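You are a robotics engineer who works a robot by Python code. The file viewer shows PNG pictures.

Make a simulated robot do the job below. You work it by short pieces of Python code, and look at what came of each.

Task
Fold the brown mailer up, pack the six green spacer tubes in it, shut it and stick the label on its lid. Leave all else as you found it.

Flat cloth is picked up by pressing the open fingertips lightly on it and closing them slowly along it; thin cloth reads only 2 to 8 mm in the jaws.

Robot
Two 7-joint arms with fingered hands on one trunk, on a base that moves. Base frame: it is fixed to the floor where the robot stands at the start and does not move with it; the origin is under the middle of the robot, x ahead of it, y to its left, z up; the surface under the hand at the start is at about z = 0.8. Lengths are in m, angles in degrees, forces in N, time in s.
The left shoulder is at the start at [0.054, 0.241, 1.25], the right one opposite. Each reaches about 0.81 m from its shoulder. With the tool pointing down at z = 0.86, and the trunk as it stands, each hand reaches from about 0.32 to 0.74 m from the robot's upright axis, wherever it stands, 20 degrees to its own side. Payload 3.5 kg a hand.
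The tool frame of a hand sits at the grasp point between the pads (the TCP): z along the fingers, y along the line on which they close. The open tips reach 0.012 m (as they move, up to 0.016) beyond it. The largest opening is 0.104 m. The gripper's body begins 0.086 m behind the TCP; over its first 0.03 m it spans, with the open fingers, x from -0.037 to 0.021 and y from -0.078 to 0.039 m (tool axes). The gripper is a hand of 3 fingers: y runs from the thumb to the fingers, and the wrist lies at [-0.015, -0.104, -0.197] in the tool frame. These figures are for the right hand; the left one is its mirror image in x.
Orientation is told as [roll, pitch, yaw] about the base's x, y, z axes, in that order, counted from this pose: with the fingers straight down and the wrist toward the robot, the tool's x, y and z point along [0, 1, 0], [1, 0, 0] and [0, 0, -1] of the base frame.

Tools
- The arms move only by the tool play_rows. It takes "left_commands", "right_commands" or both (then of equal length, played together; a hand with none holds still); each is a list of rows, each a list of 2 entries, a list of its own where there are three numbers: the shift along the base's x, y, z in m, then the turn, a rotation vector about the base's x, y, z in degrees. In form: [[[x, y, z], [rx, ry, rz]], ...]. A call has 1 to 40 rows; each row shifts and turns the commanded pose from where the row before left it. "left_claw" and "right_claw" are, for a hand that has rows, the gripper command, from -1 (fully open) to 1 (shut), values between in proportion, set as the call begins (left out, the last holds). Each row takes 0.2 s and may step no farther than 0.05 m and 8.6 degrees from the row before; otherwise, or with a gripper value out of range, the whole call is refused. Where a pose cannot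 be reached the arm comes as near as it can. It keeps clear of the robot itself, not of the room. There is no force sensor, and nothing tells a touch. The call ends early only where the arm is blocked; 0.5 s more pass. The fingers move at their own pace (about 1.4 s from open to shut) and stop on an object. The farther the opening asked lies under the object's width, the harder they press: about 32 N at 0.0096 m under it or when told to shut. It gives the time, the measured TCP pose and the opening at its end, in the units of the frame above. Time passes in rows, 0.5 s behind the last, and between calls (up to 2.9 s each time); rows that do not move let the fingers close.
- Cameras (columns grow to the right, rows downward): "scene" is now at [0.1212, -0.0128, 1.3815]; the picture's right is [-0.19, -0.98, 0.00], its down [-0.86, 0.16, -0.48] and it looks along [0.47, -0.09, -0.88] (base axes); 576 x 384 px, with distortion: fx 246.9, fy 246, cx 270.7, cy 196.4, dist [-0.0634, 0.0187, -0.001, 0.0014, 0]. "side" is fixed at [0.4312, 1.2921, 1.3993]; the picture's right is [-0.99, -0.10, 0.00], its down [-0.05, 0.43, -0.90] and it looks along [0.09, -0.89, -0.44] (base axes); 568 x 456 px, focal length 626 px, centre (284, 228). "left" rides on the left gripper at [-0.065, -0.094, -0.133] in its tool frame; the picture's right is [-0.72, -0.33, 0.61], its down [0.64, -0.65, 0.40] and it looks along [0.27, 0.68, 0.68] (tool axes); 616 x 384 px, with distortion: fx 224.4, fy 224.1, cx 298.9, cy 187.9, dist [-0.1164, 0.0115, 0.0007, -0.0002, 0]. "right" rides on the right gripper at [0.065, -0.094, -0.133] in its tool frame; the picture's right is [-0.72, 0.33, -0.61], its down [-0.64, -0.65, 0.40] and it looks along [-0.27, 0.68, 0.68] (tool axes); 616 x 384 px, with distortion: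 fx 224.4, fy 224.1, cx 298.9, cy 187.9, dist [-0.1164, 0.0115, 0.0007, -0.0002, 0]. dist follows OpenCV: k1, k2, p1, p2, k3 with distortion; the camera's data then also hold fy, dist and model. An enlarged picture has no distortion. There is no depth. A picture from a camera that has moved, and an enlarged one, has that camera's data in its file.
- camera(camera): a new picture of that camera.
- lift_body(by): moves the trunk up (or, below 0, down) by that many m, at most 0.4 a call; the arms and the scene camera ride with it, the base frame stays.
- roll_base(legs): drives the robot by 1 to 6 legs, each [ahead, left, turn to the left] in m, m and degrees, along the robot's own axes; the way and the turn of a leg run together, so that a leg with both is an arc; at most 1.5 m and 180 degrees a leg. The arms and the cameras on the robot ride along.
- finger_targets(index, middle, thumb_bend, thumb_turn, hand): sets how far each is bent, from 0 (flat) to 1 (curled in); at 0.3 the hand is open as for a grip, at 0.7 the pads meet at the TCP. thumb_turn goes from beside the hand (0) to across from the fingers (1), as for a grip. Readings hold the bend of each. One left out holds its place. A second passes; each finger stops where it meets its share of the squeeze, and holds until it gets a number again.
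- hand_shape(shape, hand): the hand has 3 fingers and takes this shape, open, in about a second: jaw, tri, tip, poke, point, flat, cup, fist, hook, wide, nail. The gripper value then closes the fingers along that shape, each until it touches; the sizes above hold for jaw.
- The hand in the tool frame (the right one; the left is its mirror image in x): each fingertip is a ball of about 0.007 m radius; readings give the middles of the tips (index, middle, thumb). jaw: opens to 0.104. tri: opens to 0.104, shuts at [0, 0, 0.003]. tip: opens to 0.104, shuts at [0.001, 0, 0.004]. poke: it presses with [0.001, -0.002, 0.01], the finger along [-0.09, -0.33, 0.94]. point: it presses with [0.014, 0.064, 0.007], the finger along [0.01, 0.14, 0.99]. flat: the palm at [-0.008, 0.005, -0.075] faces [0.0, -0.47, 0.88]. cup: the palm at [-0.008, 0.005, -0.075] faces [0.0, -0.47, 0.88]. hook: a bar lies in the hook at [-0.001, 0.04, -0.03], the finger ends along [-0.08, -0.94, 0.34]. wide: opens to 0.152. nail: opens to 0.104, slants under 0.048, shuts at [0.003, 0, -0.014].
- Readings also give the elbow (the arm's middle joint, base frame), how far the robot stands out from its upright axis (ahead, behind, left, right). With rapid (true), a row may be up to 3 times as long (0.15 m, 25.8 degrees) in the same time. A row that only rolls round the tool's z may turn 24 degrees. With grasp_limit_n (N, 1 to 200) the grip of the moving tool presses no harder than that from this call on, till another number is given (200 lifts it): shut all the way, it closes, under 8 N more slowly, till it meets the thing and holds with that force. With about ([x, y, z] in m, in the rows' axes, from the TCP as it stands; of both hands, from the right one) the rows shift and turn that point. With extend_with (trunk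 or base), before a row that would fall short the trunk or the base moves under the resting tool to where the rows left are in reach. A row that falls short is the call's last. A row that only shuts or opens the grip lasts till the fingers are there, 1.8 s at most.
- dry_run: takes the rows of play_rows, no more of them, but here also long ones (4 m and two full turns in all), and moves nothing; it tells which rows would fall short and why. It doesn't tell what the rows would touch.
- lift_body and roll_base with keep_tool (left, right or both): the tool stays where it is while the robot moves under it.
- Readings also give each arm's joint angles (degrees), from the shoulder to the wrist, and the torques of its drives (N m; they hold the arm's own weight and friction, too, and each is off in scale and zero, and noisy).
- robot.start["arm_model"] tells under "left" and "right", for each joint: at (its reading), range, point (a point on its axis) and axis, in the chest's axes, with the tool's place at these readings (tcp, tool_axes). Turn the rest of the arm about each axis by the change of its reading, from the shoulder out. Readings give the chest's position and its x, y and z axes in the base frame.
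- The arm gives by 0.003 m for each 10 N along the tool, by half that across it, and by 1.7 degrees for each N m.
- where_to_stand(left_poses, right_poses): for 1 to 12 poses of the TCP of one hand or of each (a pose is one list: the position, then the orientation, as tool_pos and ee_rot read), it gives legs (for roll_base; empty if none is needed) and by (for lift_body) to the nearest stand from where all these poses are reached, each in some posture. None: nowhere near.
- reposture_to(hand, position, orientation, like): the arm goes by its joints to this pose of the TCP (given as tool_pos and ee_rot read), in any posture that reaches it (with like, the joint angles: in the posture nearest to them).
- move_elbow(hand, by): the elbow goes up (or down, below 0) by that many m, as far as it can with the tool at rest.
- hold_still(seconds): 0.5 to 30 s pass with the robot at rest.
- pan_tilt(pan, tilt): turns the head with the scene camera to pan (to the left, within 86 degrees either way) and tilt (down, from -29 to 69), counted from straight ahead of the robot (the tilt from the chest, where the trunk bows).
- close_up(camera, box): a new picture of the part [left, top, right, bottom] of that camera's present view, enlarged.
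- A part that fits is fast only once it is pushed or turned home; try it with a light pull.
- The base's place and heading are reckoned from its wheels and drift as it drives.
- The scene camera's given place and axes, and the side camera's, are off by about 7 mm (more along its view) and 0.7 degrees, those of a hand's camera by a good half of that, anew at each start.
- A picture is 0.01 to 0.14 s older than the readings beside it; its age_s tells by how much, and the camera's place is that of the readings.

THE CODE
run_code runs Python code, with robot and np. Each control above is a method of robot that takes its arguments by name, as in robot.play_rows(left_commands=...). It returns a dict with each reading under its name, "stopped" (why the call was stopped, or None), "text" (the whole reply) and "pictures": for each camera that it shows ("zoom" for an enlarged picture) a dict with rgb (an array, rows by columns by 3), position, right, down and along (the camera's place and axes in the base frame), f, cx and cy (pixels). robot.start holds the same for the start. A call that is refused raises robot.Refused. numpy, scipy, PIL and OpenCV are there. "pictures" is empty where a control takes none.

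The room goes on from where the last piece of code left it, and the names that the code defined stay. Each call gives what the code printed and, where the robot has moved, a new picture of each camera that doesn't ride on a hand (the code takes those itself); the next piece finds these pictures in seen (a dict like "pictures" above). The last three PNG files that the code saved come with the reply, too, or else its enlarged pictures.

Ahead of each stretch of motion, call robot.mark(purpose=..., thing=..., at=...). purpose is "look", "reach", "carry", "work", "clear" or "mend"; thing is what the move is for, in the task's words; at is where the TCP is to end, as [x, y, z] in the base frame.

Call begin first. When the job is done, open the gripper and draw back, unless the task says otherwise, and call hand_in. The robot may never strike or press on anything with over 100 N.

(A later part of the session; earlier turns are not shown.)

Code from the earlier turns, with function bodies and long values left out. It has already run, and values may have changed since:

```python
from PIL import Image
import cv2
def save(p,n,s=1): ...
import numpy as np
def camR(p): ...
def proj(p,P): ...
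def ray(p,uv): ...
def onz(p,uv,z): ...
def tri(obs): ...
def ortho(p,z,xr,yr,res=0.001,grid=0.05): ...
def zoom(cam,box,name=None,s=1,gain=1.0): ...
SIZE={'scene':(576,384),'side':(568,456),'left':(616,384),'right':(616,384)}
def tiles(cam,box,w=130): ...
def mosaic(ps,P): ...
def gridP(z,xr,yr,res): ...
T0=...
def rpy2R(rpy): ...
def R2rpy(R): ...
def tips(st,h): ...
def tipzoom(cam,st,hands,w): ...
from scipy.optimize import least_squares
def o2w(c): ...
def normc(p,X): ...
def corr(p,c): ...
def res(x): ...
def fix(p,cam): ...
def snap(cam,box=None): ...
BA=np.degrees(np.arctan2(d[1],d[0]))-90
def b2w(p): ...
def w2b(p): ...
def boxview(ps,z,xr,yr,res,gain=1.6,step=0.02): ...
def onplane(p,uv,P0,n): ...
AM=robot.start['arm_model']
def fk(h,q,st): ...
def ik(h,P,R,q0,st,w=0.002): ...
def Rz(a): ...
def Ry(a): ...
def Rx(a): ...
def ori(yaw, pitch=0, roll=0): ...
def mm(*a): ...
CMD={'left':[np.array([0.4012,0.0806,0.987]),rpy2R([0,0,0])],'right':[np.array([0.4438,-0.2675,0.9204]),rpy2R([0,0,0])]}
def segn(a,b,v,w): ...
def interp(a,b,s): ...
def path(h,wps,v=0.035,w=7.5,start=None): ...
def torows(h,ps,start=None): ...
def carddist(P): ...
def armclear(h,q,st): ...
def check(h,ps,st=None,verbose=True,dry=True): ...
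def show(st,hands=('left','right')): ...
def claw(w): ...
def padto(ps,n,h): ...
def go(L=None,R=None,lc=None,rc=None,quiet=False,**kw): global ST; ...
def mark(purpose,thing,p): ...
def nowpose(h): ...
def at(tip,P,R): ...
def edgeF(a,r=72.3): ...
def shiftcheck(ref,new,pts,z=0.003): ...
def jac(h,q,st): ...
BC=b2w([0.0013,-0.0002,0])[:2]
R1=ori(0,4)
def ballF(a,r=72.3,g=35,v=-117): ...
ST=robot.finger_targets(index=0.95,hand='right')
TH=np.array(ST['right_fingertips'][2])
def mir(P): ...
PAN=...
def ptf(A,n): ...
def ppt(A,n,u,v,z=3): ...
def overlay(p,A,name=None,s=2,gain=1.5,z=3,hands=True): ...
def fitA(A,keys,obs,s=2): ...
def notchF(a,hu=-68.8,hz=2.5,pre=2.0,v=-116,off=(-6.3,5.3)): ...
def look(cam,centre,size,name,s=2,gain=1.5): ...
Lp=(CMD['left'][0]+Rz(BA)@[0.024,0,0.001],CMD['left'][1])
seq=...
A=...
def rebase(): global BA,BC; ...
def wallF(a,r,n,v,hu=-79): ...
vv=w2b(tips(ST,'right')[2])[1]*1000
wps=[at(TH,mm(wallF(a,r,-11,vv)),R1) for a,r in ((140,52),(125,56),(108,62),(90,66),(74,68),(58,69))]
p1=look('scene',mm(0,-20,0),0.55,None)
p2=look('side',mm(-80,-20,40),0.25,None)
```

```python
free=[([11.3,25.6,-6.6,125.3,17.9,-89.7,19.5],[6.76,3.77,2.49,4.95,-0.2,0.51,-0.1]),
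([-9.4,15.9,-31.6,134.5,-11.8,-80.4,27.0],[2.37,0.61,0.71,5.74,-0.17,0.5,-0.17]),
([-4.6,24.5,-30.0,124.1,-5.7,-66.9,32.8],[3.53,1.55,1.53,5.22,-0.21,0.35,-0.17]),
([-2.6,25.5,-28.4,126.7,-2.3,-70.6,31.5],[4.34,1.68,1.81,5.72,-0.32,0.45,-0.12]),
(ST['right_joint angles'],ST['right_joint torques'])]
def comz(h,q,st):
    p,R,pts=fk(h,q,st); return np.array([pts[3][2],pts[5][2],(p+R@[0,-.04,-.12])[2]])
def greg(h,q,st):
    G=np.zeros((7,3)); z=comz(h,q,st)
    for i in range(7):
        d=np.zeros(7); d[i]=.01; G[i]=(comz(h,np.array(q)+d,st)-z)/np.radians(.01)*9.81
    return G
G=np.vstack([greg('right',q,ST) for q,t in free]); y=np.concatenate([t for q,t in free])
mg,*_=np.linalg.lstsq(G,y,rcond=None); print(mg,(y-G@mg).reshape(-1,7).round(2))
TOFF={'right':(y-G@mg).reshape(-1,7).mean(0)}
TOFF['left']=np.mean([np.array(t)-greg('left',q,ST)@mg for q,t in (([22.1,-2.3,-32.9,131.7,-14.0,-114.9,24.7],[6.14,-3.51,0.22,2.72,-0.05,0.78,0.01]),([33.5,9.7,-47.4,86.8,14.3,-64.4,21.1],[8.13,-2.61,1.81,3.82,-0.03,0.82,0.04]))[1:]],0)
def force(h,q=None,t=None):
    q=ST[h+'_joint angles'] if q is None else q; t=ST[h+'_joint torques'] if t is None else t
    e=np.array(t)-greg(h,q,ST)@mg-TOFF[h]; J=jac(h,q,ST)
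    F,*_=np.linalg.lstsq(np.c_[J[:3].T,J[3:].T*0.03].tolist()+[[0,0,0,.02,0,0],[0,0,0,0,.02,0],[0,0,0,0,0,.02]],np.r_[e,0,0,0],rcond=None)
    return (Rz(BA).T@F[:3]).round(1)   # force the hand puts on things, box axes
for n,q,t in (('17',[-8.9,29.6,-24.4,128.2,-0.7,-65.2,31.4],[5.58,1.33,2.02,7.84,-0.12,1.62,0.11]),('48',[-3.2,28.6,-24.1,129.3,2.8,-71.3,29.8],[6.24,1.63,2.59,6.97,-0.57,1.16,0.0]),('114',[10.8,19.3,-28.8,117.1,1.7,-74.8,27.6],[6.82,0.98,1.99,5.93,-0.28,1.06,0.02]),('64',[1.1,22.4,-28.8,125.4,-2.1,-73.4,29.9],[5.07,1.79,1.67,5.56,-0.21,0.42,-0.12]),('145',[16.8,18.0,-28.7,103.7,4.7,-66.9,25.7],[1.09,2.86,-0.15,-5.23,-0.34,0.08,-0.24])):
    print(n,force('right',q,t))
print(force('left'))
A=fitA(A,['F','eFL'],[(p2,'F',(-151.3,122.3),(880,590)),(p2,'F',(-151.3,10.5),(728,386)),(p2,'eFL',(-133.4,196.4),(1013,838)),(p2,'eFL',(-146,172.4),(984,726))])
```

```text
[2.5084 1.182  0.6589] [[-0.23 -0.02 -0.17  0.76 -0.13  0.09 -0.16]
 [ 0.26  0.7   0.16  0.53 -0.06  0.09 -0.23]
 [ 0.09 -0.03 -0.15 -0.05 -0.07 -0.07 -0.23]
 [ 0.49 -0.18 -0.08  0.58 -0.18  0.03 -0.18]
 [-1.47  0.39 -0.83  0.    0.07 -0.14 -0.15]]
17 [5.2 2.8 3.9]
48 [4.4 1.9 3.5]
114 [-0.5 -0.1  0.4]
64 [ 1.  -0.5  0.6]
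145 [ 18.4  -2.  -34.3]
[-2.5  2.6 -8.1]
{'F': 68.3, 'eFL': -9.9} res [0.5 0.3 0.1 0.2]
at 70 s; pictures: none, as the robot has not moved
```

```python
from matplotlib.path import Path as MPath
```

```text
Traceback (most recent call last):
  File "code35", line 2, in <module>
    from matplotlib.path import Path as MPath
ModuleNotFoundError: No module named 'matplotlib'
at 70 s; pictures: none, as the robot has not moved
```

```python
from scipy.ndimage import map_coordinates
DM={}
for n in PAN:
    P=np.array(PAN[n][3],float); lo=P.min(0)-150; sh=((P.max(0)+150-lo)*2).astype(int)
    m=np.ones((sh[0],sh[1]),np.uint8); cv2.fillPoly(m,[np.round((P-lo)[:,::-1]*2).astype(np.int32)],0)
    DM[n]=(lo,cv2.distanceTransform(m,cv2.DIST_L2,5)/2)
def pandist(A,n,X):
    R,t=ptf(A,n); q=(X-t)@R; lo,D=DM[n]
    d=map_coordinates(D,((q[:,:2]-lo)*2).T,order=1,mode='constant',cval=150)
    return np.hypot(d,np.maximum(np.abs(q[:,2]-1.5)-1.5,0))
def chain(name,pts,step=4):
    out=[]
    for (a,ra),(b,rb) in zip(pts[:-1],pts[1:]):
        a,b=np.array(a,float),np.array(b,float); k=max(2,int(np.linalg.norm(b-a)/max(step,ra/2.5))+1)
        out+=[(name,a+(b-a)*s,ra+(rb-ra)*s) for s in np.linspace(0,1,k)]
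    return out
FING={'open':dict(i=[(6.8,58,3),(8,52,-11.5),(9,43,-35),(10,20,-77)],m=[(-11,58.5,4),(-12,65,-10.5),(-13,62,-40),(-14,31,-82)],t=[(0,-59,2),(0,-54,-18),(0,-46,-54),(0,-37,-88)]),
'shut':dict(i=[(6,7,4),(7,15,-10),(9,23,-33),(10,20,-77)],m=[(-11,7,4),(-12,22,-6),(-13,38,-30),(-14,31,-82)],t=[(0,-8,3),(0,-20,-15),(0,-32,-52),(0,-37,-88)])}
def handmodel(h,F):
    if isinstance(F,str): F=FING[F]
    elif not isinstance(F,dict):
        s=F/0.104; F={k:np.array(FING['shut'][k])*(1-s)+np.array(FING['open'][k])*s for k in 'imt'}
    S=chain('index',list(zip(F['i'],(7,7.8,8.5,9))))+chain('middle',list(zip(F['m'],(7,7.8,8.5,9))))+chain('thumb',list(zip(F['t'],(8.2,9.5,12,17))))
    S+=chain('palm',[((9,20,-84),14),((3,-50,-128),20)])+chain('palm',[((-14,27,-88),14),((-14,-50,-128),20)])
    S+=chain('wrist',[((-15,-66,-146),38),((-15,-104,-197),50)])+chain('cam',[((20,-78,-158),10),((65,-96,-136),12)])+[('cam',np.array([67,-100,-139.]),22)]
    P=np.array([s[1] for s in S]); 
    if h=='left': P[:,0]*=-1
    return np.array([s[0] for s in S]),P,np.array([s[2] for s in S])
def handpts(M,pose): return w2b(pose[0]+M[1]@pose[1].T/1000)*1000
def clear(M,pose,A,lim=6,skip=()):
    X=handpts(M,pose); out={}
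    D={n:pandist(A,n,X)-M[2] for n in PAN if n not in skip}; D['table']=X[:,2]-M[2]
    for n,d in D.items():
        for part in set(M[0][d<lim]): out[str(part)+'/'+n]=round(float(d[M[0]==part].min()),1)
    return out
def handhand(ML,pl,MR,pr):
    a,b=handpts(ML,pl),handpts(MR,pr); return round(float((np.linalg.norm(a[:,None]-b[None],axis=2)-ML[2][:,None]-MR[2][None]).min()),1)
def drawhand(im,p,M,pose,s=2):
    X=b2w(handpts(M,pose)/1000); uv=(proj(p,X)+.5)*s-.5; d=(X-p['position'])@p['along']
    for q,r,dd in zip(uv,M[2],d):
        if abs(q).max()<3000: cv2.circle(im,(int(q[0]),int(q[1])),int(r/1000*p['f']/dd*s),(255,0,0),1)
    return im
ML=handmodel('left','open'); MR=handmodel('right','open')
pl=(np.array(ST['left_tool_pos']),rpy2R(ST['left_ee_rot']))
p2=look('side',mm(0,40,100),0.35,None); Image.fromarray(drawhand(overlay(p2,None),p2,ML,pl)).save('a.png')
Image.fromarray(drawhand(overlay(p1,None),p1,ML,pl)).save('b.png')
print(clear(ML,pl,A))
```

```text
{'thumb/base': -4.0, 'index/B': 1.3, 'middle/B': 0.4, 'index/table': 4.3, 'thumb/table': -1.0, 'middle/table': 3.4}
at 70 s; pictures: a.png, b.png
```

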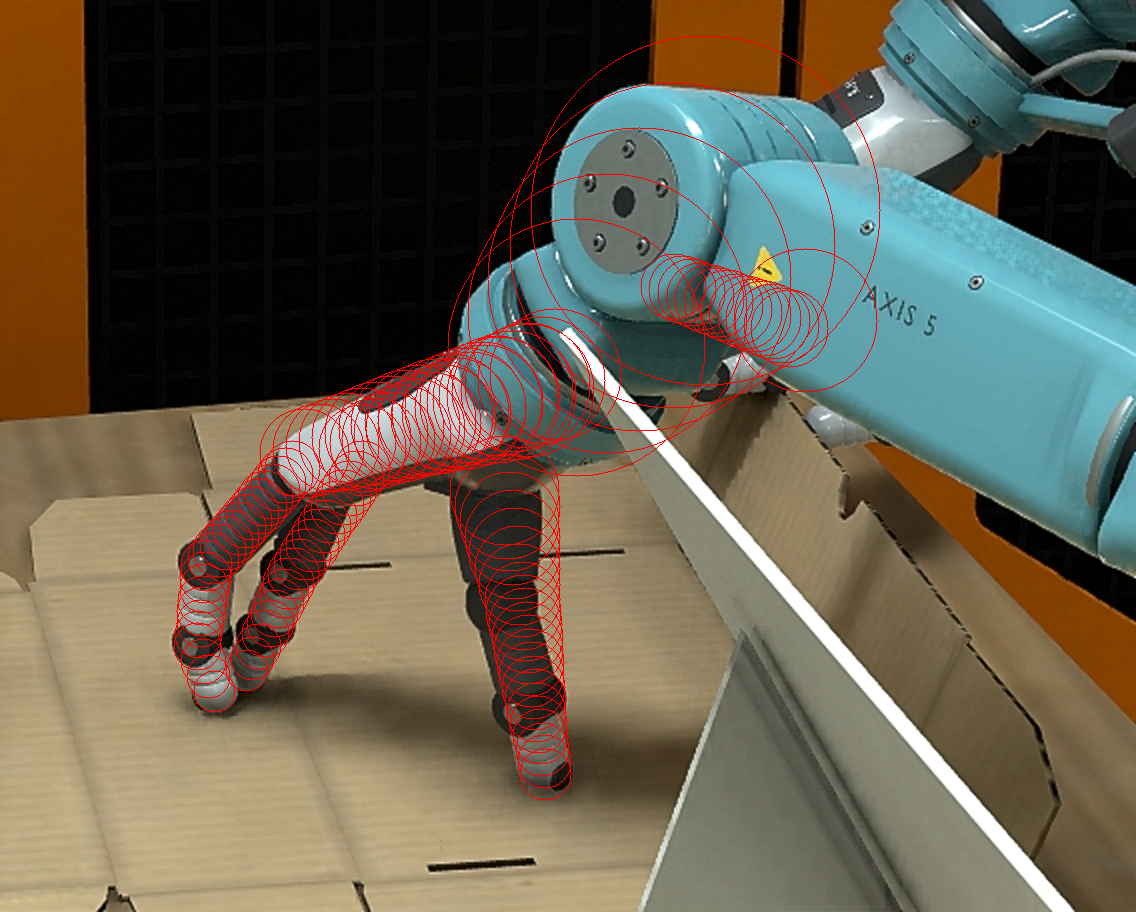

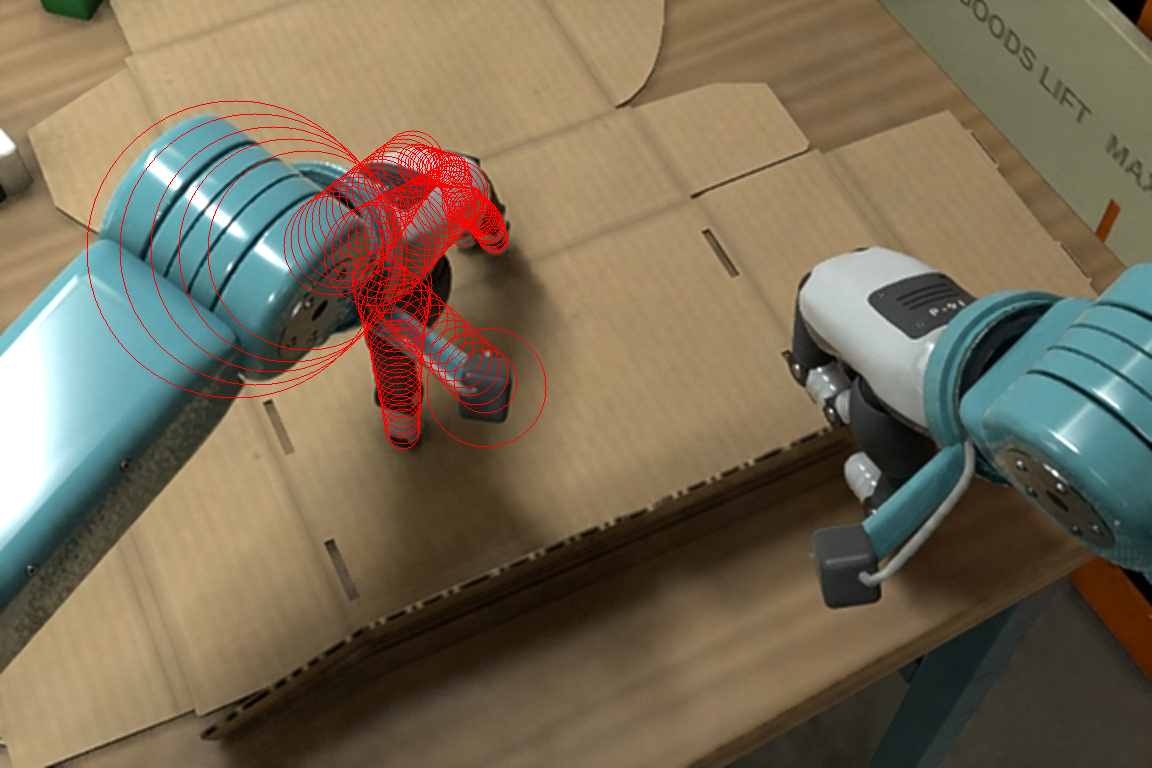

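```python
BC_now,BA_now=BC.copy(),BA
BC=np.array([0.43,-0.10]); BA=7.0
DOORN=np.array([-0.312,0.950]); 
def doorclear(h,q,st):
    p,R,pts=fk(h,q,st); return min((pts[[3,5],:2]@DOORN)+0.755-0.06)
IT=np.array([6.8,58,3])/1000; MT=np.array([-11,58.5,4])/1000; FT=(IT+MT)/2
def wallB(a,r,n,v):
    c,s=np.cos(np.radians(a)),np.sin(np.radians(a)); return np.array([79+r*c-n*s,v,1.5+r*s+n*c])
def evalB(th,x,q0):
    r,v,yaw,pit,rol=x; A_={'F':69,'B':th,'lid':3,'eFL':-10,'eFR':-10}
    R=ori(yaw,pit,rol); pose=at(FT,mm(wallB(th,r,-12,v)),R)
    X=handpts(MR,pose); Rb,tb=ptf(A_,'B'); f=np.isin(MR[0],['index','middle'])
    ins=np.min([pandist(A_,n,X[f]) for n in('B','lid')],0)-MR[2][f]
    pose=(pose[0]+Rz(BA)@Rb[:,2]*ins.min()/1000,R); X=handpts(MR,pose)
    pen=0
    for n in PAN:
        d=pandist(A_,n,X)-MR[2]; lim=np.where(f,0 if n in('B','lid','dR') else 5,8)
        pen+=np.max(np.maximum(lim-d,0))**2
    pen+=max(0,3-(X[:,2]-MR[2]).min())**2
    q,e=ik('right',pose[0],R,q0,ST); lo,hi=np.array(AM['right']['range']).T
    pen+=e**2+np.sum(np.maximum(0,12-np.minimum(q-lo,hi-q))**2)*.1+max(0,25-q[3])**2*.1+max(0,(0.04-doorclear('right',q,ST))*1000)**2*.1
    return pen,pose,q,A_
q0=np.array(ST['right_joint angles'])
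for yaw,pit,rol in ((0,-30,70),(0,-50,70),(-20,-40,65),(-20,-60,70)):
    pen,pose,q,A_=evalB(20,(88,-112,yaw,pit,rol),q0); print(yaw,pit,rol,round(pen,1),q.round(0),clear(MR,pose,A_),round(doorclear('right',q,ST),3))
for th in (60,100,140):
  for yaw,pit,rol in ((0,-15,80),(0,-30,70),(-15,-20,75),(10,-15,75)):
    pen,pose,q,A_=evalB(th,(80,-112,yaw,pit,rol),q0); print(th,yaw,pit,rol,round(pen,1),q.round(0),clear(MR,pose,A_),round(doorclear('right',q,ST),3))
```

```text
0 -30 70 69.8 [ 51.  13.  16.  25.  57. -79.  -0.] {'index/lid': -1.6, 'index/dR': -8.0, 'middle/table': 1.4} 0.156
0 -50 70 246.4 [ 62.  13.  13.  11.  45. -81.  16.] {'index/lid': -0.5, 'index/dR': -8.2, 'middle/table': 2.3} 0.157
-20 -40 65 71.0 [ 34.  10.   8.  61.  53. -75.  38.] {'index/lid': -1.7, 'middle/eBR': 2.7, 'index/dR': -7.9, 'middle/dR': 5.9, 'middle/table': 2.8} 0.204
-20 -60 70 79.8 [ 46.  10.  11.  43.  50. -84.  49.] {'index/lid': 0.0, 'middle/lid': 5.0, 'middle/eBR': 1.0, 'index/dR': -8.0, 'middle/dR': 5.3, 'middle/table': 4.8} 0.176
60 0 -15 80 75.4 [ 29.  10.  21.  57.  75. -84.   1.] {'index/lid': -0.0, 'middle/eBR': 2.0, 'index/dR': -8.2} 0.164
60 0 -30 70 70.3 [ 33.  14.  11.  63.  64. -89.  20.] {'middle/B': 3.0, 'index/lid': 0.1, 'middle/lid': 3.1, 'middle/eBR': 5.5, 'index/dR': -8.4, 'middle/dR': 4.0} 0.164
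60 -15 -20 75 102.2 [ 16.   9.  14.  81.  69. -68.  23.] {'index/lid': -0.5, 'middle/eBR': -1.1, 'index/dR': -8.0} 0.215
60 10 -15 75 72.3 [ 41.  14.  19.  41.  68. -91. -10.] {'index/lid': -0.0, 'index/dR': -8.5} 0.137
100 0 -15 80 56.9 [ 16.  12.  20.  77.  80. -85.   9.] {'middle/B': 0.0, 'middle/lid': 0.0, 'middle/eBR': 3.1, 'index/dR': -7.3, 'middle/dR': 1.2} 0.174
100 0 -30 70 21.5 [ 22.  17.  12.  81.  70. -91.  28.] {'middle/B': 0.0, 'middle/lid': -0.0, 'middle/eBR': 3.0, 'palm/dR': 3.8, 'index/dR': 4.1, 'middle/dR': 0.5} 0.173
100 -15 -20 75 84.6 [  6.  11.  15.  96.  71. -70.  29.] {'middle/B': 0.0, 'middle/lid': 0.0, 'middle/eBR': 1.7, 'index/dR': -8.6, 'middle/dR': 1.0} 0.225
100 10 -15 75 1.7 [ 26.  15.  18.  67.  77. -94.   2.] {'middle/B': -0.0, 'middle/lid': 0.0, 'middle/eBR': 3.7, 'index/dR': 1.3, 'middle/dR': 1.1} 0.147
140 0 -15 80 220.4 [  8.  11.  23.  83.  83. -86.   7.] {'middle/B': 0.7, 'middle/lid': -0.0, 'middle/eBR': 2.3, 'thumb/dR': -6.6, 'middle/dR': 0.1} 0.184
140 0 -30 70 309.9 [ 12.  18.  14.  90.  73. -90.  28.] {'middle/B': 1.8, 'thumb/lid': -4.6, 'middle/lid': -0.0, 'middle/eBR': 3.3, 'thumb/dR': -4.2, 'middle/dR': -0.0} 0.183
140 -15 -20 75 755.4 [ -3.  11.  18. 102.  75. -70.  25.] {'middle/B': 1.2, 'thumb/lid': -3.5, 'middle/lid': -0.0, 'middle/eBR': 2.2, 'palm/dR': 3.7, 'thumb/dR': -16.8, 'middle/dR': 0.1} 0.235
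140 10 -15 75 337.9 [ 16.  16.  19.  75.  80. -94.   2.] {'middle/B': 0.6, 'middle/lid': -0.0, 'middle/eBR': 3.1, 'thumb/dR': -10.3, 'middle/dR': 0.0} 0.156
at 70 s; pictures: none, as the robot has not moved
```

```python
from scipy.optimize import minimize
def evalB(th,x,q0,dR=0):
    r,v,yaw,pit,rol=x; A_={'F':69,'B':th,'lid':3,'eFL':-10,'eFR':-10,'dR':dR}
    R=ori(yaw,pit,rol); pose=at(FT,mm(wallB(th,r,-14,v)),R)
    X=handpts(MR,pose); Rb,tb=ptf(A_,'B'); f=np.isin(MR[0],['index','middle'])
    loc=(X[f]-tb)@Rb; sel=loc[:,1]>-122
    gap=(-loc[sel,2]-MR[2][f][sel]).min()
    pose=(pose[0]+Rz(BA)@Rb[:,2]*gap/1000,R); X=handpts(MR,pose)
    pen=0
    for n in PAN:
        d=pandist(A_,n,X)-MR[2]; lim=np.where(f,-1.5 if n in('B','lid','dR') else 2,7)
        pen+=np.max(np.maximum(lim-d,0))**2
    pen+=max(0,2-(X[:,2]-MR[2]).min())**2
    return pen,pose,A_
sols={}; x=np.array([88,-110,5,-40,80.]); q=np.array([40,10,10,50,55,-80,10.])
for th in (22,35,50,65,80,95,110,122,132,142):
    xp=x.copy()
    def cost(x):
        pen,pose,A_=evalB(th,x,q,8 if th<60 else 3)
        w=pose[0]+pose[1]@[-.015,-.104,-.197]; reach=np.linalg.norm(w-[0.053,-0.24,1.25])
        return pen+max(0,(reach-0.555)*1000)**2*.05+((x[0]-75)/8)**2+((x[1]+106)/3)**2+np.sum(((x[2:]-xp[2:])/8)**2)+max(0,x[2]-12)**2*.1
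    best=min((minimize(cost,x+np.random.randn(5)*[6,2,8,8,8]*(k>0),method='Nelder-Mead',options=dict(maxfev=350,xatol=.3,fatol=.05,initial_simplex=None)) for k in range(3)),key=lambda r:r.fun)
    x=best.x; pen,pose,A_=evalB(th,x,q,8 if th<60 else 3); q,e=ik('right',pose[0],pose[1],q,ST); sols[th]=x
    print(th,x.round(0),round(pen,1),q.round(0),round(e,1),clear(MR,pose,A_,5))
```

```text
Traceback (most recent call last):
  File "code38", line 23, in <module>
    best=min((minimize(cost,x+np.random.randn(5)*[6,2,8,8,8]*(k>0),method='Nelder-Mead',options=dict(maxfev=350,xatol=.3,fatol=.05,initial_simplex=None)) for k in range(3)),key=lambda r:r.fun)
  File "code38", line 23, in <genexpr>
    best=min((minimize(cost,x+np.random.randn(5)*[6,2,8,8,8]*(k>0),method='Nelder-Mead',options=dict(maxfev=350,xatol=.3,fatol=.05,initial_simplex=None)) for k in range(3)),key=lambda r:r.fun)
              ~~~~~~~~^^^^^^^^^^^^^^^^^^^^^^^^^^^^^^^^^^^^^^^^^^^^^^^^^^^^^^^^^^^^^^^^^^^^^^^^^^^^^^^^^^^^^^^^^^^^^^^^^^^^^^^^^^^^^^^^^^^^^^^^^^^^^^^^^^^
  File "code38", line 20, in cost
    pen,pose,A_=evalB(th,x,q,8 if th<60 else 3)
                ~~~~~^^^^^^^^^^^^^^^^^^^^^^^^^^
  File "code38", line 8, in evalB
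    gap=(-loc[sel,2]-MR[2][f][sel]).min()
ValueError: zero-size array to reduction operation minimum which has no identity
at 70 s; pictures: none, as the robot has not moved
```

```python
sols={}; x=np.array([88,-110,5,-40,80.]); q=np.array([40,10,10,50,55,-80,10.])
bnds=[(55,120),(-116,-100),(-25,25),(-80,25),(45,105)]
for th in (22,35,50,65,80,95,110,122,132,142):
    xp=x.copy()
    def cost(x):
        pen,pose,A_=evalB(th,x,q,8 if th<60 else 3)
        w=pose[0]+pose[1]@[-.015,-.104,-.197]; reach=np.linalg.norm(w-[0.053,-0.24,1.25])
        return pen+max(0,(reach-0.555)*1000)**2*.05+((x[0]-75)/8)**2+((x[1]+106)/3)**2+np.sum(((x[2:]-xp[2:])/8)**2)+max(0,x[2]-12)**2*.1
    best=min((minimize(cost,np.clip(x+np.random.randn(5)*[6,2,8,8,8]*(k>0),*np.array(bnds).T),bounds=bnds,method='Powell',options=dict(maxfev=400,xtol=.05,ftol=.01)) for k in range(2)),key=lambda r:r.fun)
    x=best.x; pen,pose,A_=evalB(th,x,q,8 if th<60 else 3); q,e=ik('right',pose[0],pose[1],q,ST); sols[th]=x
    print(th,x.round(0),round(pen,1),q.round(0),round(e,1),clear(MR,pose,A_,5))
```

```text
22 [  95. -109.   -9.  -33.   65.] 50.5 [ 41.  10.  12.  46.  54. -77.  17.] 0.0 {'index/lid': 2.5, 'index/dR': -8.5, 'middle/table': 0.8}
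35 [  75. -106.   -9.  -33.   61.] 49.6 [ 36.  10.  10.  58.  52. -82.  22.] 0.0 {'index/lid': 3.1, 'index/dR': -8.5}
50 [  75. -106.   -9.  -33.   61.] 50.3 [ 34.  10.  10.  67.  52. -86.  27.] 0.0 {'index/lid': 3.3, 'index/dR': -8.6}
65 [  75. -106.   -9.  -30.   65.] 49.6 [ 27.   9.  14.  77.  55. -86.  29.] 0.0 {'index/lid': 2.3, 'index/dR': -8.5}
80 [  73. -106.  -13.  -28.   65.] 50.3 [ 20.   7.  16.  88.  55. -86.  32.] 0.0 {'middle/B': 2.7, 'index/lid': 2.2, 'middle/eBR': 3.9, 'palm/dR': 2.5, 'index/dR': -8.6}
95 [  76. -108.    3.  -36.   66.] 0.0 [  31.   14.   13.   73.   60. -101.   27.] 0.0 {'middle/B': -0.0, 'middle/lid': 0.8, 'middle/eBR': 4.8, 'middle/dR': 3.2}
110 [  75. -107.    3.  -22.   67.] 0.0 [ 21.  11.  19.  83.  65. -95.  16.] 0.0 {'middle/B': 0.0, 'middle/lid': 1.0, 'middle/dR': 3.9}
122 [  72. -107.    1.  -21.   80.] 0.0 [ 16.   7.  26.  80.  72. -93.  14.] 0.0 {'middle/B': -0.0, 'middle/lid': 2.4, 'middle/eBR': 3.8}
132 [  75. -106.    1.  -14.   84.] 0.0 [ 13.   5.  30.  78.  77. -92.   4.] 0.0 {'middle/B': 0.0, 'middle/lid': 0.6, 'middle/eBR': 2.0, 'middle/dR': 4.7}
142 [  78. -107.    3.   -5.   86.] 0.0 [ 13.   5.  33.  70.  83. -95.  -9.] 0.0 {'middle/B': 0.1, 'middle/lid': 0.0, 'middle/eBR': 1.8, 'middle/dR': 2.7}
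at 70 s; pictures: none, as the robot has not moved
```

```python
def sdist(A,n,X,side):
    # distance that goes on falling when a point is on the wrong side (side=-1: should be at the outer face)
    R,t=ptf(A,n); q=(X-t)@R; lo,D=DM[n]
    d=map_coordinates(D,((q[:,:2]-lo)*2).T,order=1,mode='constant',cval=150); hgt=side*(q[:,2]-1.5)-1.5
    return np.where(hgt>0,np.hypot(d,hgt),np.where(d>0,d,np.maximum(hgt,-map_coordinates(DI[n],((q[:,:2]-lo)*2).T,order=1,mode='constant',cval=0))))
DI={n:cv2.distanceTransform((DM[n][1]==0).astype(np.uint8),cv2.DIST_L2,5)/2 for n in PAN}
fm=np.isin(MR[0],['index','middle'])
def resB(x,th,xp,dR):
    r,v,n,yaw,pit,rol=x; A_={'F':69,'B':th,'lid':3,'eFL':-10,'eFR':-10,'dR':dR}
    R=ori(yaw,pit,rol); pose=at(FT,mm(wallB(th,r,n,v)),R); X=handpts(MR,pose); out=[]
    g={}
    for k in ('B','lid','dR','eBR'):
        d=sdist(A_,k,X[fm],-1)-MR[2][fm]; g[k]=d.min(); out.append(max(0,(0 if k!='eBR' else 2)-d.min()))
        d=sdist(A_,k,X[~fm],1)-MR[2][~fm]; out.append(max(0,6-d.min()))
    out.append(min(g['B'],g['lid']))
    for k in('F','eFR','oR','iR','base'): out.append(max(0,7-(pandist(A_,k,X)-MR[2]).min()))
    out.append(max(0,2-(X[:,2]-MR[2]).min()))
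    w=pose[0]+pose[1]@[-.015,-.104,-.197]; out.append(max(0,(np.linalg.norm(w-[0.053,-0.24,1.25])-0.56)*200))
    out+=[(r-76)/8,(v+108)/3]+list((x[3:]-xp[3:])/10)+[max(0,yaw-12)*.3]
    return np.array(out),pose,A_
sols={}; x=np.array([76,-108,-12,3,-36,75.]); q=np.array([40,10,10,50,55,-80,10.])
for order in ((95,80,65,50,35,25),(95,110,122,132,142)):
  x=sols.get(95,x)
  for th in order:
    xp=x.copy(); dR=8 if th<60 else 3
    x=min((least_squares(lambda x:resB(x,th,xp,dR)[0],xp+np.random.randn(6)*[4,2,1,6,6,6]*(k>0),diff_step=None,x_scale=1,max_nfev=40) for k in range(4)),key=lambda r:r.cost).x; sols[th]=x
for th in sorted(sols):
    e,pose,A_=resB(sols[th],th,sols[th],8 if th<60 else 3); q,er=ik('right',pose[0],pose[1],q,ST)
    print(th,sols[th].round(0),round(e@e,1),q.round(0),round(er,1),clear(MR,pose,A_,4))
print('--- left holder')
for yaw,pit,rol,tu,tv in ((-90,0,-35,-20,80),(-90,0,35,-20,80),(-75,0,35,-15,80),(-75,0,45,-10,80),(-60,10,35,-10,70)):
    pose=(mm(tu,tv,12),ori(yaw,pit,rol)); A_={'F':69,'B':138,'lid':0,'eFL':-10}
    ql,er=ik('left',pose[0],pose[1],np.array(ST['left_joint angles']),ST)
    print(yaw,pit,rol,ql.round(0),round(er,1),round(armclear('left',ql,ST)[0],3),clear(ML,pose,A_,8))
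```

```text
25 [  93. -118.  -12.  -10.  -74.   90.] 84.0 [ 55.  13.  13.  24.  53. -84.  56.] 0.0 {'middle/lid': 3.5, 'middle/eBR': -1.6, 'index/dR': -5.2, 'middle/dR': 3.5}
35 [  92. -119.  -13.   -6.  -72.   92.] 46.6 [ 51.  13.  14.  34.  54. -88.  58.] 0.0 {'middle/lid': 2.8, 'middle/eBR': 0.2, 'index/dR': -3.6, 'middle/dR': 2.8}
50 [  83. -113.  -13.   -0.  -65.   87.] 9.4 [ 49.  14.  12.  39.  56. -94.  49.] 0.0 {'middle/B': 1.4, 'middle/lid': 1.1, 'middle/eBR': 1.5, 'index/dR': -1.4, 'middle/dR': 1.4}
65 [  74. -109.  -12.    8.  -50.   84.] 0.5 [ 45.  15.  13.  43.  60. -98.  31.] 0.0 {'middle/B': 0.2, 'middle/lid': 3.2, 'index/dR': -0.3}
80 [  76. -108.  -12.    6.  -38.   77.] 0.0 [ 35.  13.  15.  62.  63. -98.  26.] 0.0 {'middle/B': 0.0, 'middle/lid': 1.5, 'index/dR': -0.0}
95 [  76. -108.  -14.    3.  -36.   78.] 0.0 [ 28.  12.  19.  73.  65. -98.  29.] 0.0 {'middle/B': 0.0, 'middle/lid': 0.8, 'middle/dR': 3.8}
110 [  76. -108.  -15.    1.  -34.   80.] 0.0 [ 21.  10.  22.  80.  67. -97.  30.] 0.0 {'middle/B': -0.0, 'middle/lid': 0.3, 'middle/eBR': 3.7, 'middle/dR': 3.2}
122 [  77. -108.  -16.   -1.  -25.   84.] 0.0 [ 14.   6.  28.  84.  71. -93.  22.] 0.0 {'middle/B': -0.0, 'middle/lid': 0.0, 'middle/eBR': 2.0, 'middle/dR': 2.8}
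132 [  78. -108.  -16.   -2.  -16.   85.] 0.1 [ 11.   4.  31.  82.  76. -91.   8.] 0.0 {'middle/B': 0.0, 'middle/lid': 0.0, 'middle/eBR': 1.9, 'middle/dR': 2.4}
142 [  78. -108.  -16.   -1.   -6.   85.] 0.1 [ 10.   3.  34.  76.  81. -92.  -7.] 0.0 {'middle/B': 0.0, 'middle/lid': 0.0, 'middle/eBR': 1.9, 'middle/dR': 2.3}
--- left holder
-90 0 -35 [ 44.  -6. -28.  44.  62. -90. -51.] 0.0 0.046 {'index/base': 3.4, 'thumb/base': 7.2, 'middle/base': -7.0, 'thumb/B': 3.0, 'middle/B': -7.0, 'index/lid': -8.7, 'thumb/lid': -3.6, 'middle/lid': -8.7, 'thumb/eBL': 4.6, 'thumb/oL': -0.8, 'thumb/dL': -12.7, 'index/table': 6.4, 'thumb/table': 2.2, 'middle/table': -4.6}
-90 0 35 [ 36.  23. -78. 106.   4. -49.  -7.] 0.0 0.107 {'index/base': -4.4, 'thumb/base': 7.2, 'middle/base': 5.0, 'palm/lid': -2.5, 'wrist/lid': -4.8, 'wrist/tuck': 1.0, 'thumb/oL': -0.8, 'palm/dL': -5.5, 'wrist/dL': -24.4, 'index/table': -1.4, 'thumb/table': 2.2}
-75 0 35 [ 31.  17. -74. 104.  -8. -61.   4.] 0.0 0.124 {'index/base': -4.4, 'thumb/base': 5.7, 'middle/base': 5.0, 'palm/lid': -1.6, 'middle/lid': 6.3, 'wrist/lid': -18.6, 'palm/tuck': 7.5, 'wrist/tuck': -15.6, 'thumb/oL': -0.8, 'palm/dL': -1.5, 'wrist/dL': -19.3, 'index/table': -1.4, 'thumb/table': 2.2}
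-75 0 45 [ 28.  16. -77. 102. -22. -61.   6.] 0.0 0.131 {'index/base': -4.9, 'thumb/base': 5.9, 'middle/base': 6.9, 'palm/F': 1.2, 'thumb/F': 6.9, 'wrist/lid': -0.6, 'wrist/tuck': 0.3, 'thumb/oL': -0.6, 'wrist/dL': 0.2, 'index/table': -1.9, 'thumb/table': 2.4}
-60 10 35 [ 23.  12. -71. 100. -28. -61.  21.] 0.0 0.145 {'index/base': 5.8, 'thumb/base': -8.2, 'middle/B': -1.7, 'palm/lid': -7.5, 'middle/lid': -6.7, 'wrist/lid': -2.4, 'wrist/tuck': -3.4, 'thumb/oL': -3.3, 'wrist/dL': -1.2, 'thumb/table': -8.1}
at 70 s; pictures: none, as the robot has not moved
```

```python
def lifted(h):
    A_={'F':62,'B':3,'lid':2.7,'tuck':1,'eFL':-10,'eFR':-10,'oL':-1,'oR':-1}
    for it in range(30):
        A_['u']=A_['z']=0; p=ppt(A_,'base',-79,0,1.5); A_['u']=-79-p[0]; A_['z']=1.5+h-p[2]
        A_['ry']=A_.get('ry',12)+np.degrees(ppt(A_,'tuck',372,0,0)[2]/451)
    return A_
AL=lifted(90); print(AL,ppt(AL,'lid',152,-114,0),ppt(AL,'dR',200,-165,0))
for r,z,yaw,pit,rol in ((85,15,-5,-50,78),(85,16,-5,-45,75),(80,16,0,-55,80),(80,16,-10,-55,80)):
    pose=at(FT,mm(79+r,-110,z),ori(yaw,pit,rol)); q,er=ik('right',pose[0],pose[1],np.array([40,10,10,50,55,-80,10.]),ST)
    print(r,z,yaw,pit,rol,q.round(0),round(er,1),clear(MR,pose,AL,10))
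PW=lambda v,a=69,r=54: mm(wallF(a,r,0,v))
BCt,BAt=BC.copy(),BA
for pit in (5,15):
    BC,BA=BC_now,BA_now; g=(PW(40),ori(0,pit)); up=(mm(20,35,95),ori(-15,pit*.5)); pre=(PW(40,69,100),ori(0,pit))
    BC,BA=BCt,BAt; e=(PW(40,90-pit)+[0,0,.09],ori(0,pit)); e2=(PW(40,90-pit),ori(0,pit))
    ps=path('left',[up,pre,g]); check('left',ps); check('left',ps+path('left',[e],start=g)); check('left',ps+path('left',[e,e2],start=g))
```

```text
{'F': 62, 'B': 3, 'lid': 2.7, 'tuck': 1, 'eFL': -10, 'eFR': -10, 'oL': -1, 'oR': -1, 'u': np.float64(-3.0584727275024335), 'z': np.float64(69.67949506724221), 'ry': np.float64(14.943339845100096)} [ 144.8398 -114.       34.1932] [ 192.2165 -165.       26.4831]
85 15 -5 -50 78 [ 52.  13.  13.  24.  56. -81.  25.] 0.0 {'index/lid': -1.5, 'palm/eBR': 0.2, 'middle/eBR': 4.6, 'index/dR': -8.2, 'middle/table': -2.3}
85 16 -5 -45 75 [ 49.  12.  13.  31.  56. -81.  22.] 0.0 {'index/lid': -3.1, 'palm/eBR': 2.1, 'middle/eBR': 5.2, 'index/dR': -7.9, 'middle/dR': 8.6, 'middle/table': -0.8}
80 16 0 -55 80 [ 60.  13.  30.  11.  35. -83.  22.] 8.0 {'index/lid': -1.3, 'palm/eBR': 3.9, 'middle/eBR': 6.3, 'index/dR': -8.2, 'middle/table': -1.5}
80 16 -10 -55 80 [ 44.  11.  15.  41.  54. -83.  39.] 0.0 {'index/lid': -0.4, 'palm/eBR': -10.2, 'index/eBR': 7.1, 'middle/eBR': -7.3, 'index/dR': -8.2, 'middle/table': -1.5}
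left n 10 q [ 17.  -6. -62. 101. -34. -99.  68.] err 0.0 card clear 0.091 elbow [0.13 0.18 0.96]
   dry: every row is in reach
left 
left n 13 q [  22.  -13.  -65.  112.  -33. -113.   55.] err 0.0 card clear 0.091 elbow [0.15 0.15 0.98]
   dry: every row is in reach
left 
left n 16 q [ 17.  -7. -67. 102. -33. -98.  65.] err 0.0 card clear 0.091 elbow [0.12 0.18 0.96]
   dry: every row is in reach
left 
left n 10 q [ 14.  -5. -66.  99. -46. -95.  71.] err 0.0 card clear 0.091 elbow [0.11 0.19 0.96]
   dry: left hand would fall short: row 8 (row 8: the arm would meet the robot's body; short by 0.012 m and 1.0 degrees; another posture of the arm reaches the last pose; with extend_with the robot looks for a place from which the rows are in reach)
left 
left n 13 q [  16.  -11.  -71.  113.  -46. -107.   57.] err 0.0 card clear 0.091 elbow [0.12 0.16 0.97]
   dry: left hand would fall short: row 8, 12, 13 (row 8: the arm would meet the robot's body; short by 0.012 m and 1.0 degrees; the last pose is in reach with the trunk moved by 0.1 m; with extend_with the robot looks for a place from which the rows are in reach)
left 
left n 16 q [ 13.  -5. -72. 101. -46. -94.  70.] err 0.0 card clear 0.091 elbow [0.1  0.19 0.96]
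   dry: left hand would fall short: row 8, 12, 13 (row 8: the arm would meet the robot's body; short by 0.012 m and 1.0 degrees; the last pose is in reach with the trunk moved by 0.05 m; with extend_with the robot looks for a place from which the rows are in reach)
left
at 70 s; pictures: scene, side
```

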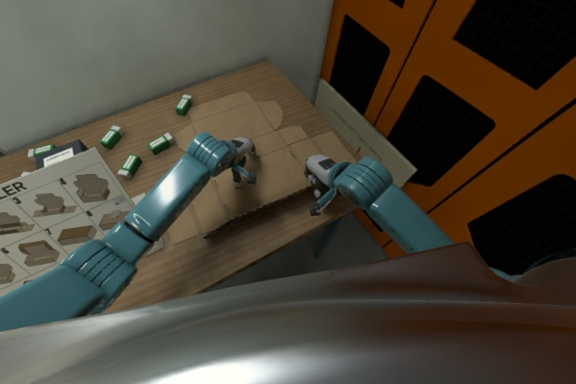

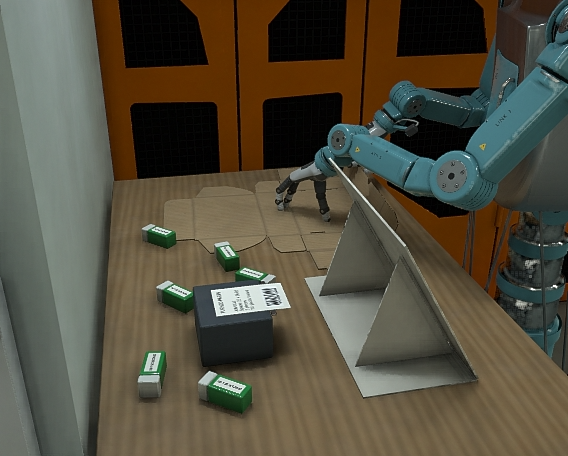

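```python
def shifted(dx,dy,dz=0):
    s=dict(ST); s['chest position']=list(np.array(ST['chest position'])+[dx,dy,dz]); return s
AL=lifted(70); 
# roll about the left far corner
def rolled(A_,a):
    A_=dict(A_); p0=ppt(A_,'base',-79,60,1.5); A_['rx']=-a
    for it in range(30):
        p=ppt(A_,'base',-79,60,1.5); A_['z']+=p0[2]-p[2]; A_['u']+=p0[0]-p[0]; A_['v']=A_.get('v',0)+p0[1]-p[1]
        A_['ry']+=np.degrees(ppt(A_,'tuck',372,90,0)[2]/451)
    return A_
AL=rolled(AL,6); print({k:round(float(v),1) for k,v in AL.items()},ppt(AL,'lid',152,-114,0),ppt(AL,'dR',200,-165,0),ppt(AL,'dL',276,178,0))
for d in ((0.02,-0.12),(0.04,-0.11)):
    S=shifted(*d); print(d)
    for r,v,z,yaw,pit,rol in ((82,-110,21,-3,-45,76),(82,-150,21,-3,-45,76),(85,-185,24,-3,-45,76),(85,-200,60,-3,-40,70)):
        pose=at(FT,mm(79+r,v,z),ori(yaw,pit,rol)); q,er=ik('right',pose[0],pose[1],np.array([40,10,10,50,55,-80,10.]),S)
        print(r,v,z,q.round(0),round(er,1),round(doorclear('right',q,S),3),clear(MR,pose,AL,10))
    for pose in ((PW(60,85)+[0,0,.07],ori(0,5)),(PW(60,85),ori(0,5)),(mm(-10,80,12),ori(-75,0,42))):
        ql,er=ik('left',pose[0],pose[1],np.array(ST['left_joint angles']),S); print(ql.round(0),round(er,1),armclear('left',ql,S))
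```

```text
{'F': 62.0, 'B': 3.0, 'lid': 2.7, 'tuck': 1.0, 'eFL': -10.0, 'eFR': -10.0, 'oL': -1.0, 'oR': -1.0, 'u': -0.7, 'z': 59.8, 'ry': 11.9, 'rx': -6.0, 'v': 0.2} [ 151.2927 -112.801    43.7624] [ 200.1059 -163.0233   43.7311] [268.2258 178.8867   0.3466]
(0.02, -0.12)
82 -110 21 [ 36.  -1.  10.  56.  50. -81.  36.] 0.0 0.157 {'index/B': 9.1, 'index/lid': 3.3, 'palm/eBR': -5.3, 'index/eBR': 2.5, 'middle/eBR': 1.9, 'index/dR': -5.6, 'middle/table': 4.0}
82 -150 21 [ 39.   3.  11.  52.  53. -83.  33.] 0.0 0.118 {'middle/table': 4.0}
85 -185 24 [ 42.   7.  12.  46.  55. -84.  30.] 0.0 0.083 {'middle/table': 7.0}
85 -200 60 [ 41.   9.  11.  55.  54. -89.  30.] 0.0 0.072 {}
[   5.    7.  -52.  138.  -33. -106.   44.] 0.0 (np.float64(0.2309815309058469), array([0.0905, 0.1369, 0.9479]))
[ -1.  11. -51. 128. -33. -91.  51.] 0.0 (np.float64(0.2471895044883138), array([0.0569, 0.1592, 0.9499]))
[ 20.  38. -68. 118. -17. -52.   3.] 0.0 (np.float64(0.15116834938819676), array([0.1495, 0.2845, 1.0064]))
(0.04, -0.11)
82 -110 21 [ 32.  -1.  10.  64.  51. -84.  38.] 0.0 0.157 {'index/B': 9.1, 'index/lid': 3.3, 'palm/eBR': -5.3, 'index/eBR': 2.5, 'middle/eBR': 1.9, 'index/dR': -5.6, 'middle/table': 4.0}
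82 -150 21 [ 34.   4.  12.  60.  53. -85.  35.] 0.0 0.118 {'middle/table': 4.0}
85 -185 24 [ 37.   8.  13.  54.  55. -87.  32.] 0.0 0.083 {'middle/table': 7.0}
85 -200 60 [ 37.   9.  12.  63.  55. -91.  32.] 0.0 0.072 {}
[   3.    6.  -57.  139.  -37. -107.   45.] 0.0 (np.float64(0.2236985465014536), array([0.0976, 0.1409, 0.9472]))
[ -3.  11. -54. 129. -37. -92.  53.] 0.0 (np.float64(0.24031780232428607), array([0.0662, 0.1663, 0.9503]))
[ 18.  37. -70. 120. -20. -55.   5.] 0.0 (np.float64(0.1448469517419795), array([0.1612, 0.2899, 1.001 ]))
at 70 s; pictures: none, as the robot has not moved
```

```python
BC,BA=BC_now,BA_now
tR=(mm(-70,-170,125),ori(-7,0,20)); tL=(mm(-20,55,105),ori(-12,2))
mark('clear','brown mailer',tR[0])
go(R=path('right',[(mm(-122,-110,55),CMD['right'][1]),(mm(-112,-135,105),ori(-7,3,8)),tR]),L=path('left',[(mm(45,32,55),ori(-38,2)),tL]),lc=claw(0.06))
mark('reach','brown mailer',tL[0])
r=robot.roll_base(legs=[[0,-0.11,0]],keep_tool='left'); ST=r; print(r['text'])
for h in('left','right'): print(h,np.array(ST[h+'_tool_pos'])-CMD[h][0])
```

```text
left tcp(box) [-21.7  55.8 105.9] dev [-1.7  0.8  0.9] rotdev [-0.2  0.2  0.1] w 0.0586 jaw [0.47, 0.47, 0.48, 1.0]
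    tips(box) [[14.0, 42.4, 103.4], [16.7, 58.5, 102.5], [-58.7, 63.8, 101.8]] q [28.2, -0.9, -50.0, 106.7, -14.0, -98.0, 49.5]
right tcp(box) [ -70.8 -172.   123.7] dev [-0.8 -2.  -1.3] rotdev [-0.1  0.1 -0.1] w 0.0241 fingers [0.96, 0.93, 0.46, 1.0]
    tips(box) [[-84.7, -184.2, 173.8], [-77.6, -195.6, 164.8], [-96.5, -172.1, 138.0]] q [11.8, 37.9, -7.4, 117.3, 48.1, -72.0, 23.0]
t: 74.8
left_tool_pos: [0.4416, -0.0047, 0.9063]
left_ee_rot: [-0.3, -1.8, 2.9]
left_gripper_width: 0.0586
left_shape: jaw
left_bend: [0.47, 0.47, 0.48, 1.0]
left_fingertips: [[-0.0057, 0.0375, 0.0037], [0.0106, 0.0369, 0.0045], [0.0003, -0.038, 0.0029]]
left_joint angles: [22.6, 15.0, -39.6, 120.4, -4.0, -95.7, 44.0]
left_joint torques: [6.9, -1.01, 1.52, 3.27, -0.17, 0.71, 0.0]
left_elbow: [0.1634, 0.1926, 0.9731]
right_tool_pos: [0.4508, -0.3482, 0.9237]
right_ee_rot: [19.9, 0.1, 7.7]
right_gripper_width: 0.0241
right_shape: fingers
right_bend: [0.96, 0.93, 0.46, 1.0]
right_fingertips: [[0.004, -0.0123, -0.0518], [-0.0089, -0.0039, -0.0469], [0.0018, -0.0255, -0.0145]]
right_joint angles: [11.9, 37.9, -7.5, 117.2, 48.0, -72.0, 23.0]
right_joint torques: [6.94, 5.22, 3.57, 4.68, 0.02, 0.52, -0.1]
right_elbow: [0.1083, -0.53, 1.0145]
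trunk travel left (down, up): [-0.346, 0.408]
robot x, y, heading: [0.0003, -0.1082, -0.2]
stands out: [0.508, 0.24, 0.368, 0.496]
chest position: [0.034, -0.1059, 1.2528]
chest axes: [[0.9956, -0.0011, -0.0932], [0.0011, 1.0, -0.0004], [0.0932, 0.0003, 0.9956]]
head pan, tilt: [-10.7, 61.4]
left [0.0008 0.0016 0.0013]
right [ 0.0002 -0.1116 -0.0013]
at 75 s; pictures: scene, side
```

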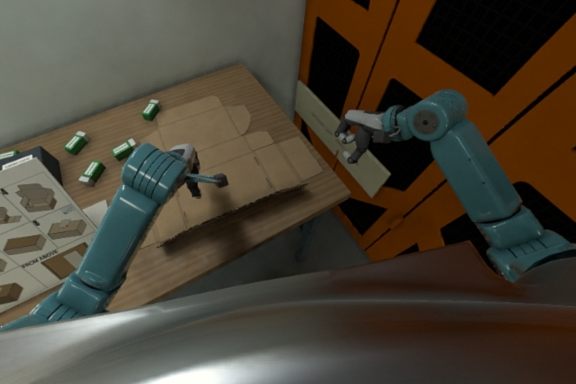

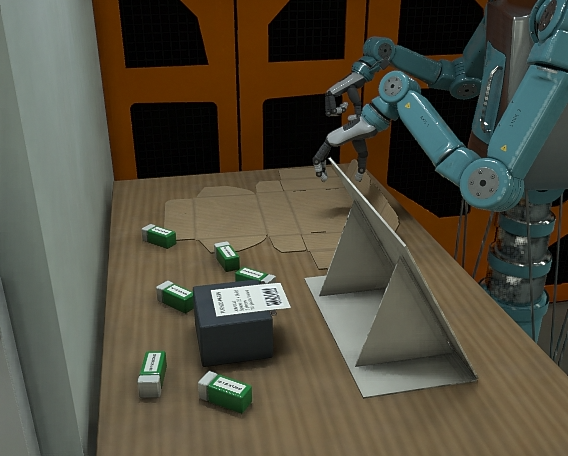

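```python
for h in('left','right'): CMD[h]=[np.array(ST[h+'_tool_pos']),rpy2R(ST[h+'_ee_rot'])]
BC0=np.array([0.45390286,-0.05474126]); BA0=7.762062787
def refpatch(u,v,cam,hw=16):
    global BC,BA
    s=BC,BA; BC,BA=BC0,BA0
    P=b2w(gridP(0.003,((u-hw)/1000,(u+hw)/1000),((v-hw)/1000,(v+hw)/1000),0.00025)); BC,BA=s
    return mosaic([fix(p,cam) for p in T0[cam]],P).mean(-1).astype(np.float32)
def locate(ps,pts,refcam='scene',hw=20,sr=10,thr=0.55):
    src=[];dst=[]
    for u,v in pts:
        Rf=refpatch(u,v,refcam,hw); H=hw+sr
        Bm=mosaic(ps,b2w(gridP(0.003,((u-H)/1000,(u+H)/1000),((v-H)/1000,(v+H)/1000),0.00025))).mean(-1).astype(np.float32)
        hp=lambda I: cv2.GaussianBlur(I,(0,0),2)-cv2.GaussianBlur(I,(0,0),10)
        m=cv2.matchTemplate(hp(Bm),hp(Rf),cv2.TM_CCOEFF_NORMED); _,mx,_,loc=cv2.minMaxLoc(m)
        d=(sr-loc[1]*.25,sr-loc[0]*.25); print((u,v),d,round(mx,2),end='; ')
        if mx>thr: src.append((u,v)); dst.append((u+d[0],v+d[1]))
    src,dst=np.array(src,float),np.array(dst,float); a,b=src-src.mean(0),dst-dst.mean(0)
    yaw=np.degrees(np.arctan2((a[:,0]*b[:,1]-a[:,1]*b[:,0]).sum(),(a*b).sum())); t=dst.mean(0)-Rz(yaw)[:2,:2]@src.mean(0)
    print('\n ->',t.round(1),round(yaw,2)); return t,yaw
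ts=[fix(p,'scene') for p in tiles('scene',[130,85,340,250])]
t1,y1=locate(ts,[(42,-119),(-42,-119),(80,-196),(152,-118),(305,-114),(305,114),(72,-275)])
td=[fix(p,'side') for p in tiles('side',[155,160,420,275])]
t2,y2=locate(td,[(42,119),(80,196),(152,118),(305,-114),(305,114),(42,-119),(152,-118)],'side')
overlay(look('scene',mm(60,-20,0),0.6,None),A,'a.png');
```

```text
(42, -119) (-1.0, 0.25) 0.99; (-42, -119) (-1.0, 0.5) 0.98; (80, -196) (-1.0, 0.0) 0.99; (152, -118) (-1.0, -0.25) 0.99; (305, -114) (-1.0, -0.25) 0.96; (305, 114) (-0.75, -0.25) 0.85; (72, -275) (-0.75, 9.25) 0.38; 
 -> [-0.8  0.2] -0.09
(42, 119) (-1.0, 0.25) 0.99; (80, 196) (-0.75, -0.25) 0.96; (152, 118) (-0.75, 0.0) 0.96; (305, -114) (-1.5, -0.25) 0.92; (305, 114) (-0.75, -0.5) 0.97; (42, -119) (-1.5, 0.25) 0.98; (152, -118) (-1.5, 0.0) 0.97; 
 -> [-1.2  0.3] -0.14
at 75 s; pictures: a.png
```

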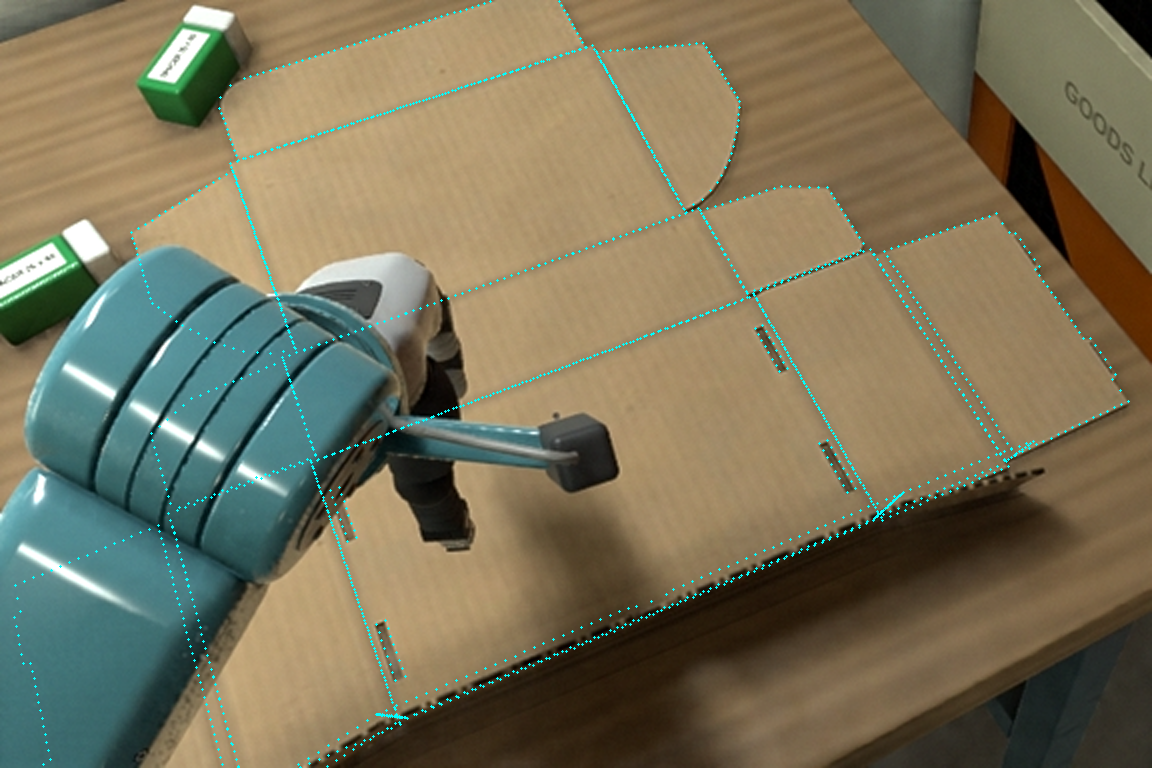

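```python
A['u'],A['v'],A['yaw']=-0.9,0.2,-0.1; rebase(); BC_now,BA_now=BC.copy(),BA
p2=look('side',mm(-80,-20,40),0.25,None)
ims=[]
for a in (64,66,68):
    A['F']=a; im=overlay(p2,A); q=proj(p2,b2w(ppt(A,'F',-151,60,3)/1000))*2; ims.append(im[int(q[1])-200:int(q[1])+200,int(q[0])-180:int(q[0])+180])
Image.fromarray(np.hstack(ims)).save('b.png')
A['F']=66.5
g=(PW(62,67,55),ori(0,5)); pre=(PW(62,67,98)+Rz(BA)@[0.006,0,0],ori(0,5))
psL=path('left',[pre,g+(0.02,)]); check('left',psL)
BC,BA=np.array([0.435,-0.10]),7.0; BCt,BAt=BC.copy(),BA
wait=at(FT,mm(170,-200,75),ori(0,-40,68)); psR=path('right',[wait]); check('right',psR); print(doorclear('right',ik('right',*wait,np.array(ST['right_joint angles']),ST)[0],ST))
BC,BA=BC_now,BA_now
print([clear(handmodel('left',0.058),p,A,6) for p in psL]); print([clear(MR,p,A,8) for p in psR])
```

```text
box at [ 0.4734 -0.0543] 14.862062787021804
left n 6 q [  9.  14. -52. 123. -27. -96.  62.] err 0.0 card clear 0.182 elbow [0.09 0.19 0.95]
   dry: every row is in reach
left 
right n 9 q [ 58.  16.  -9.  29.  69. -82.  21.] err 0.0 card clear 0.527 elbow [ 0.3  -0.42  1.1 ]
   dry: every row is in reach
right 
0.0641179749033221
[{}, {}, {}, {}, {}, {}]
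[{}, {}, {}, {}, {}, {}, {}, {}, {}]
at 75 s; pictures: scene, side, b.png
```

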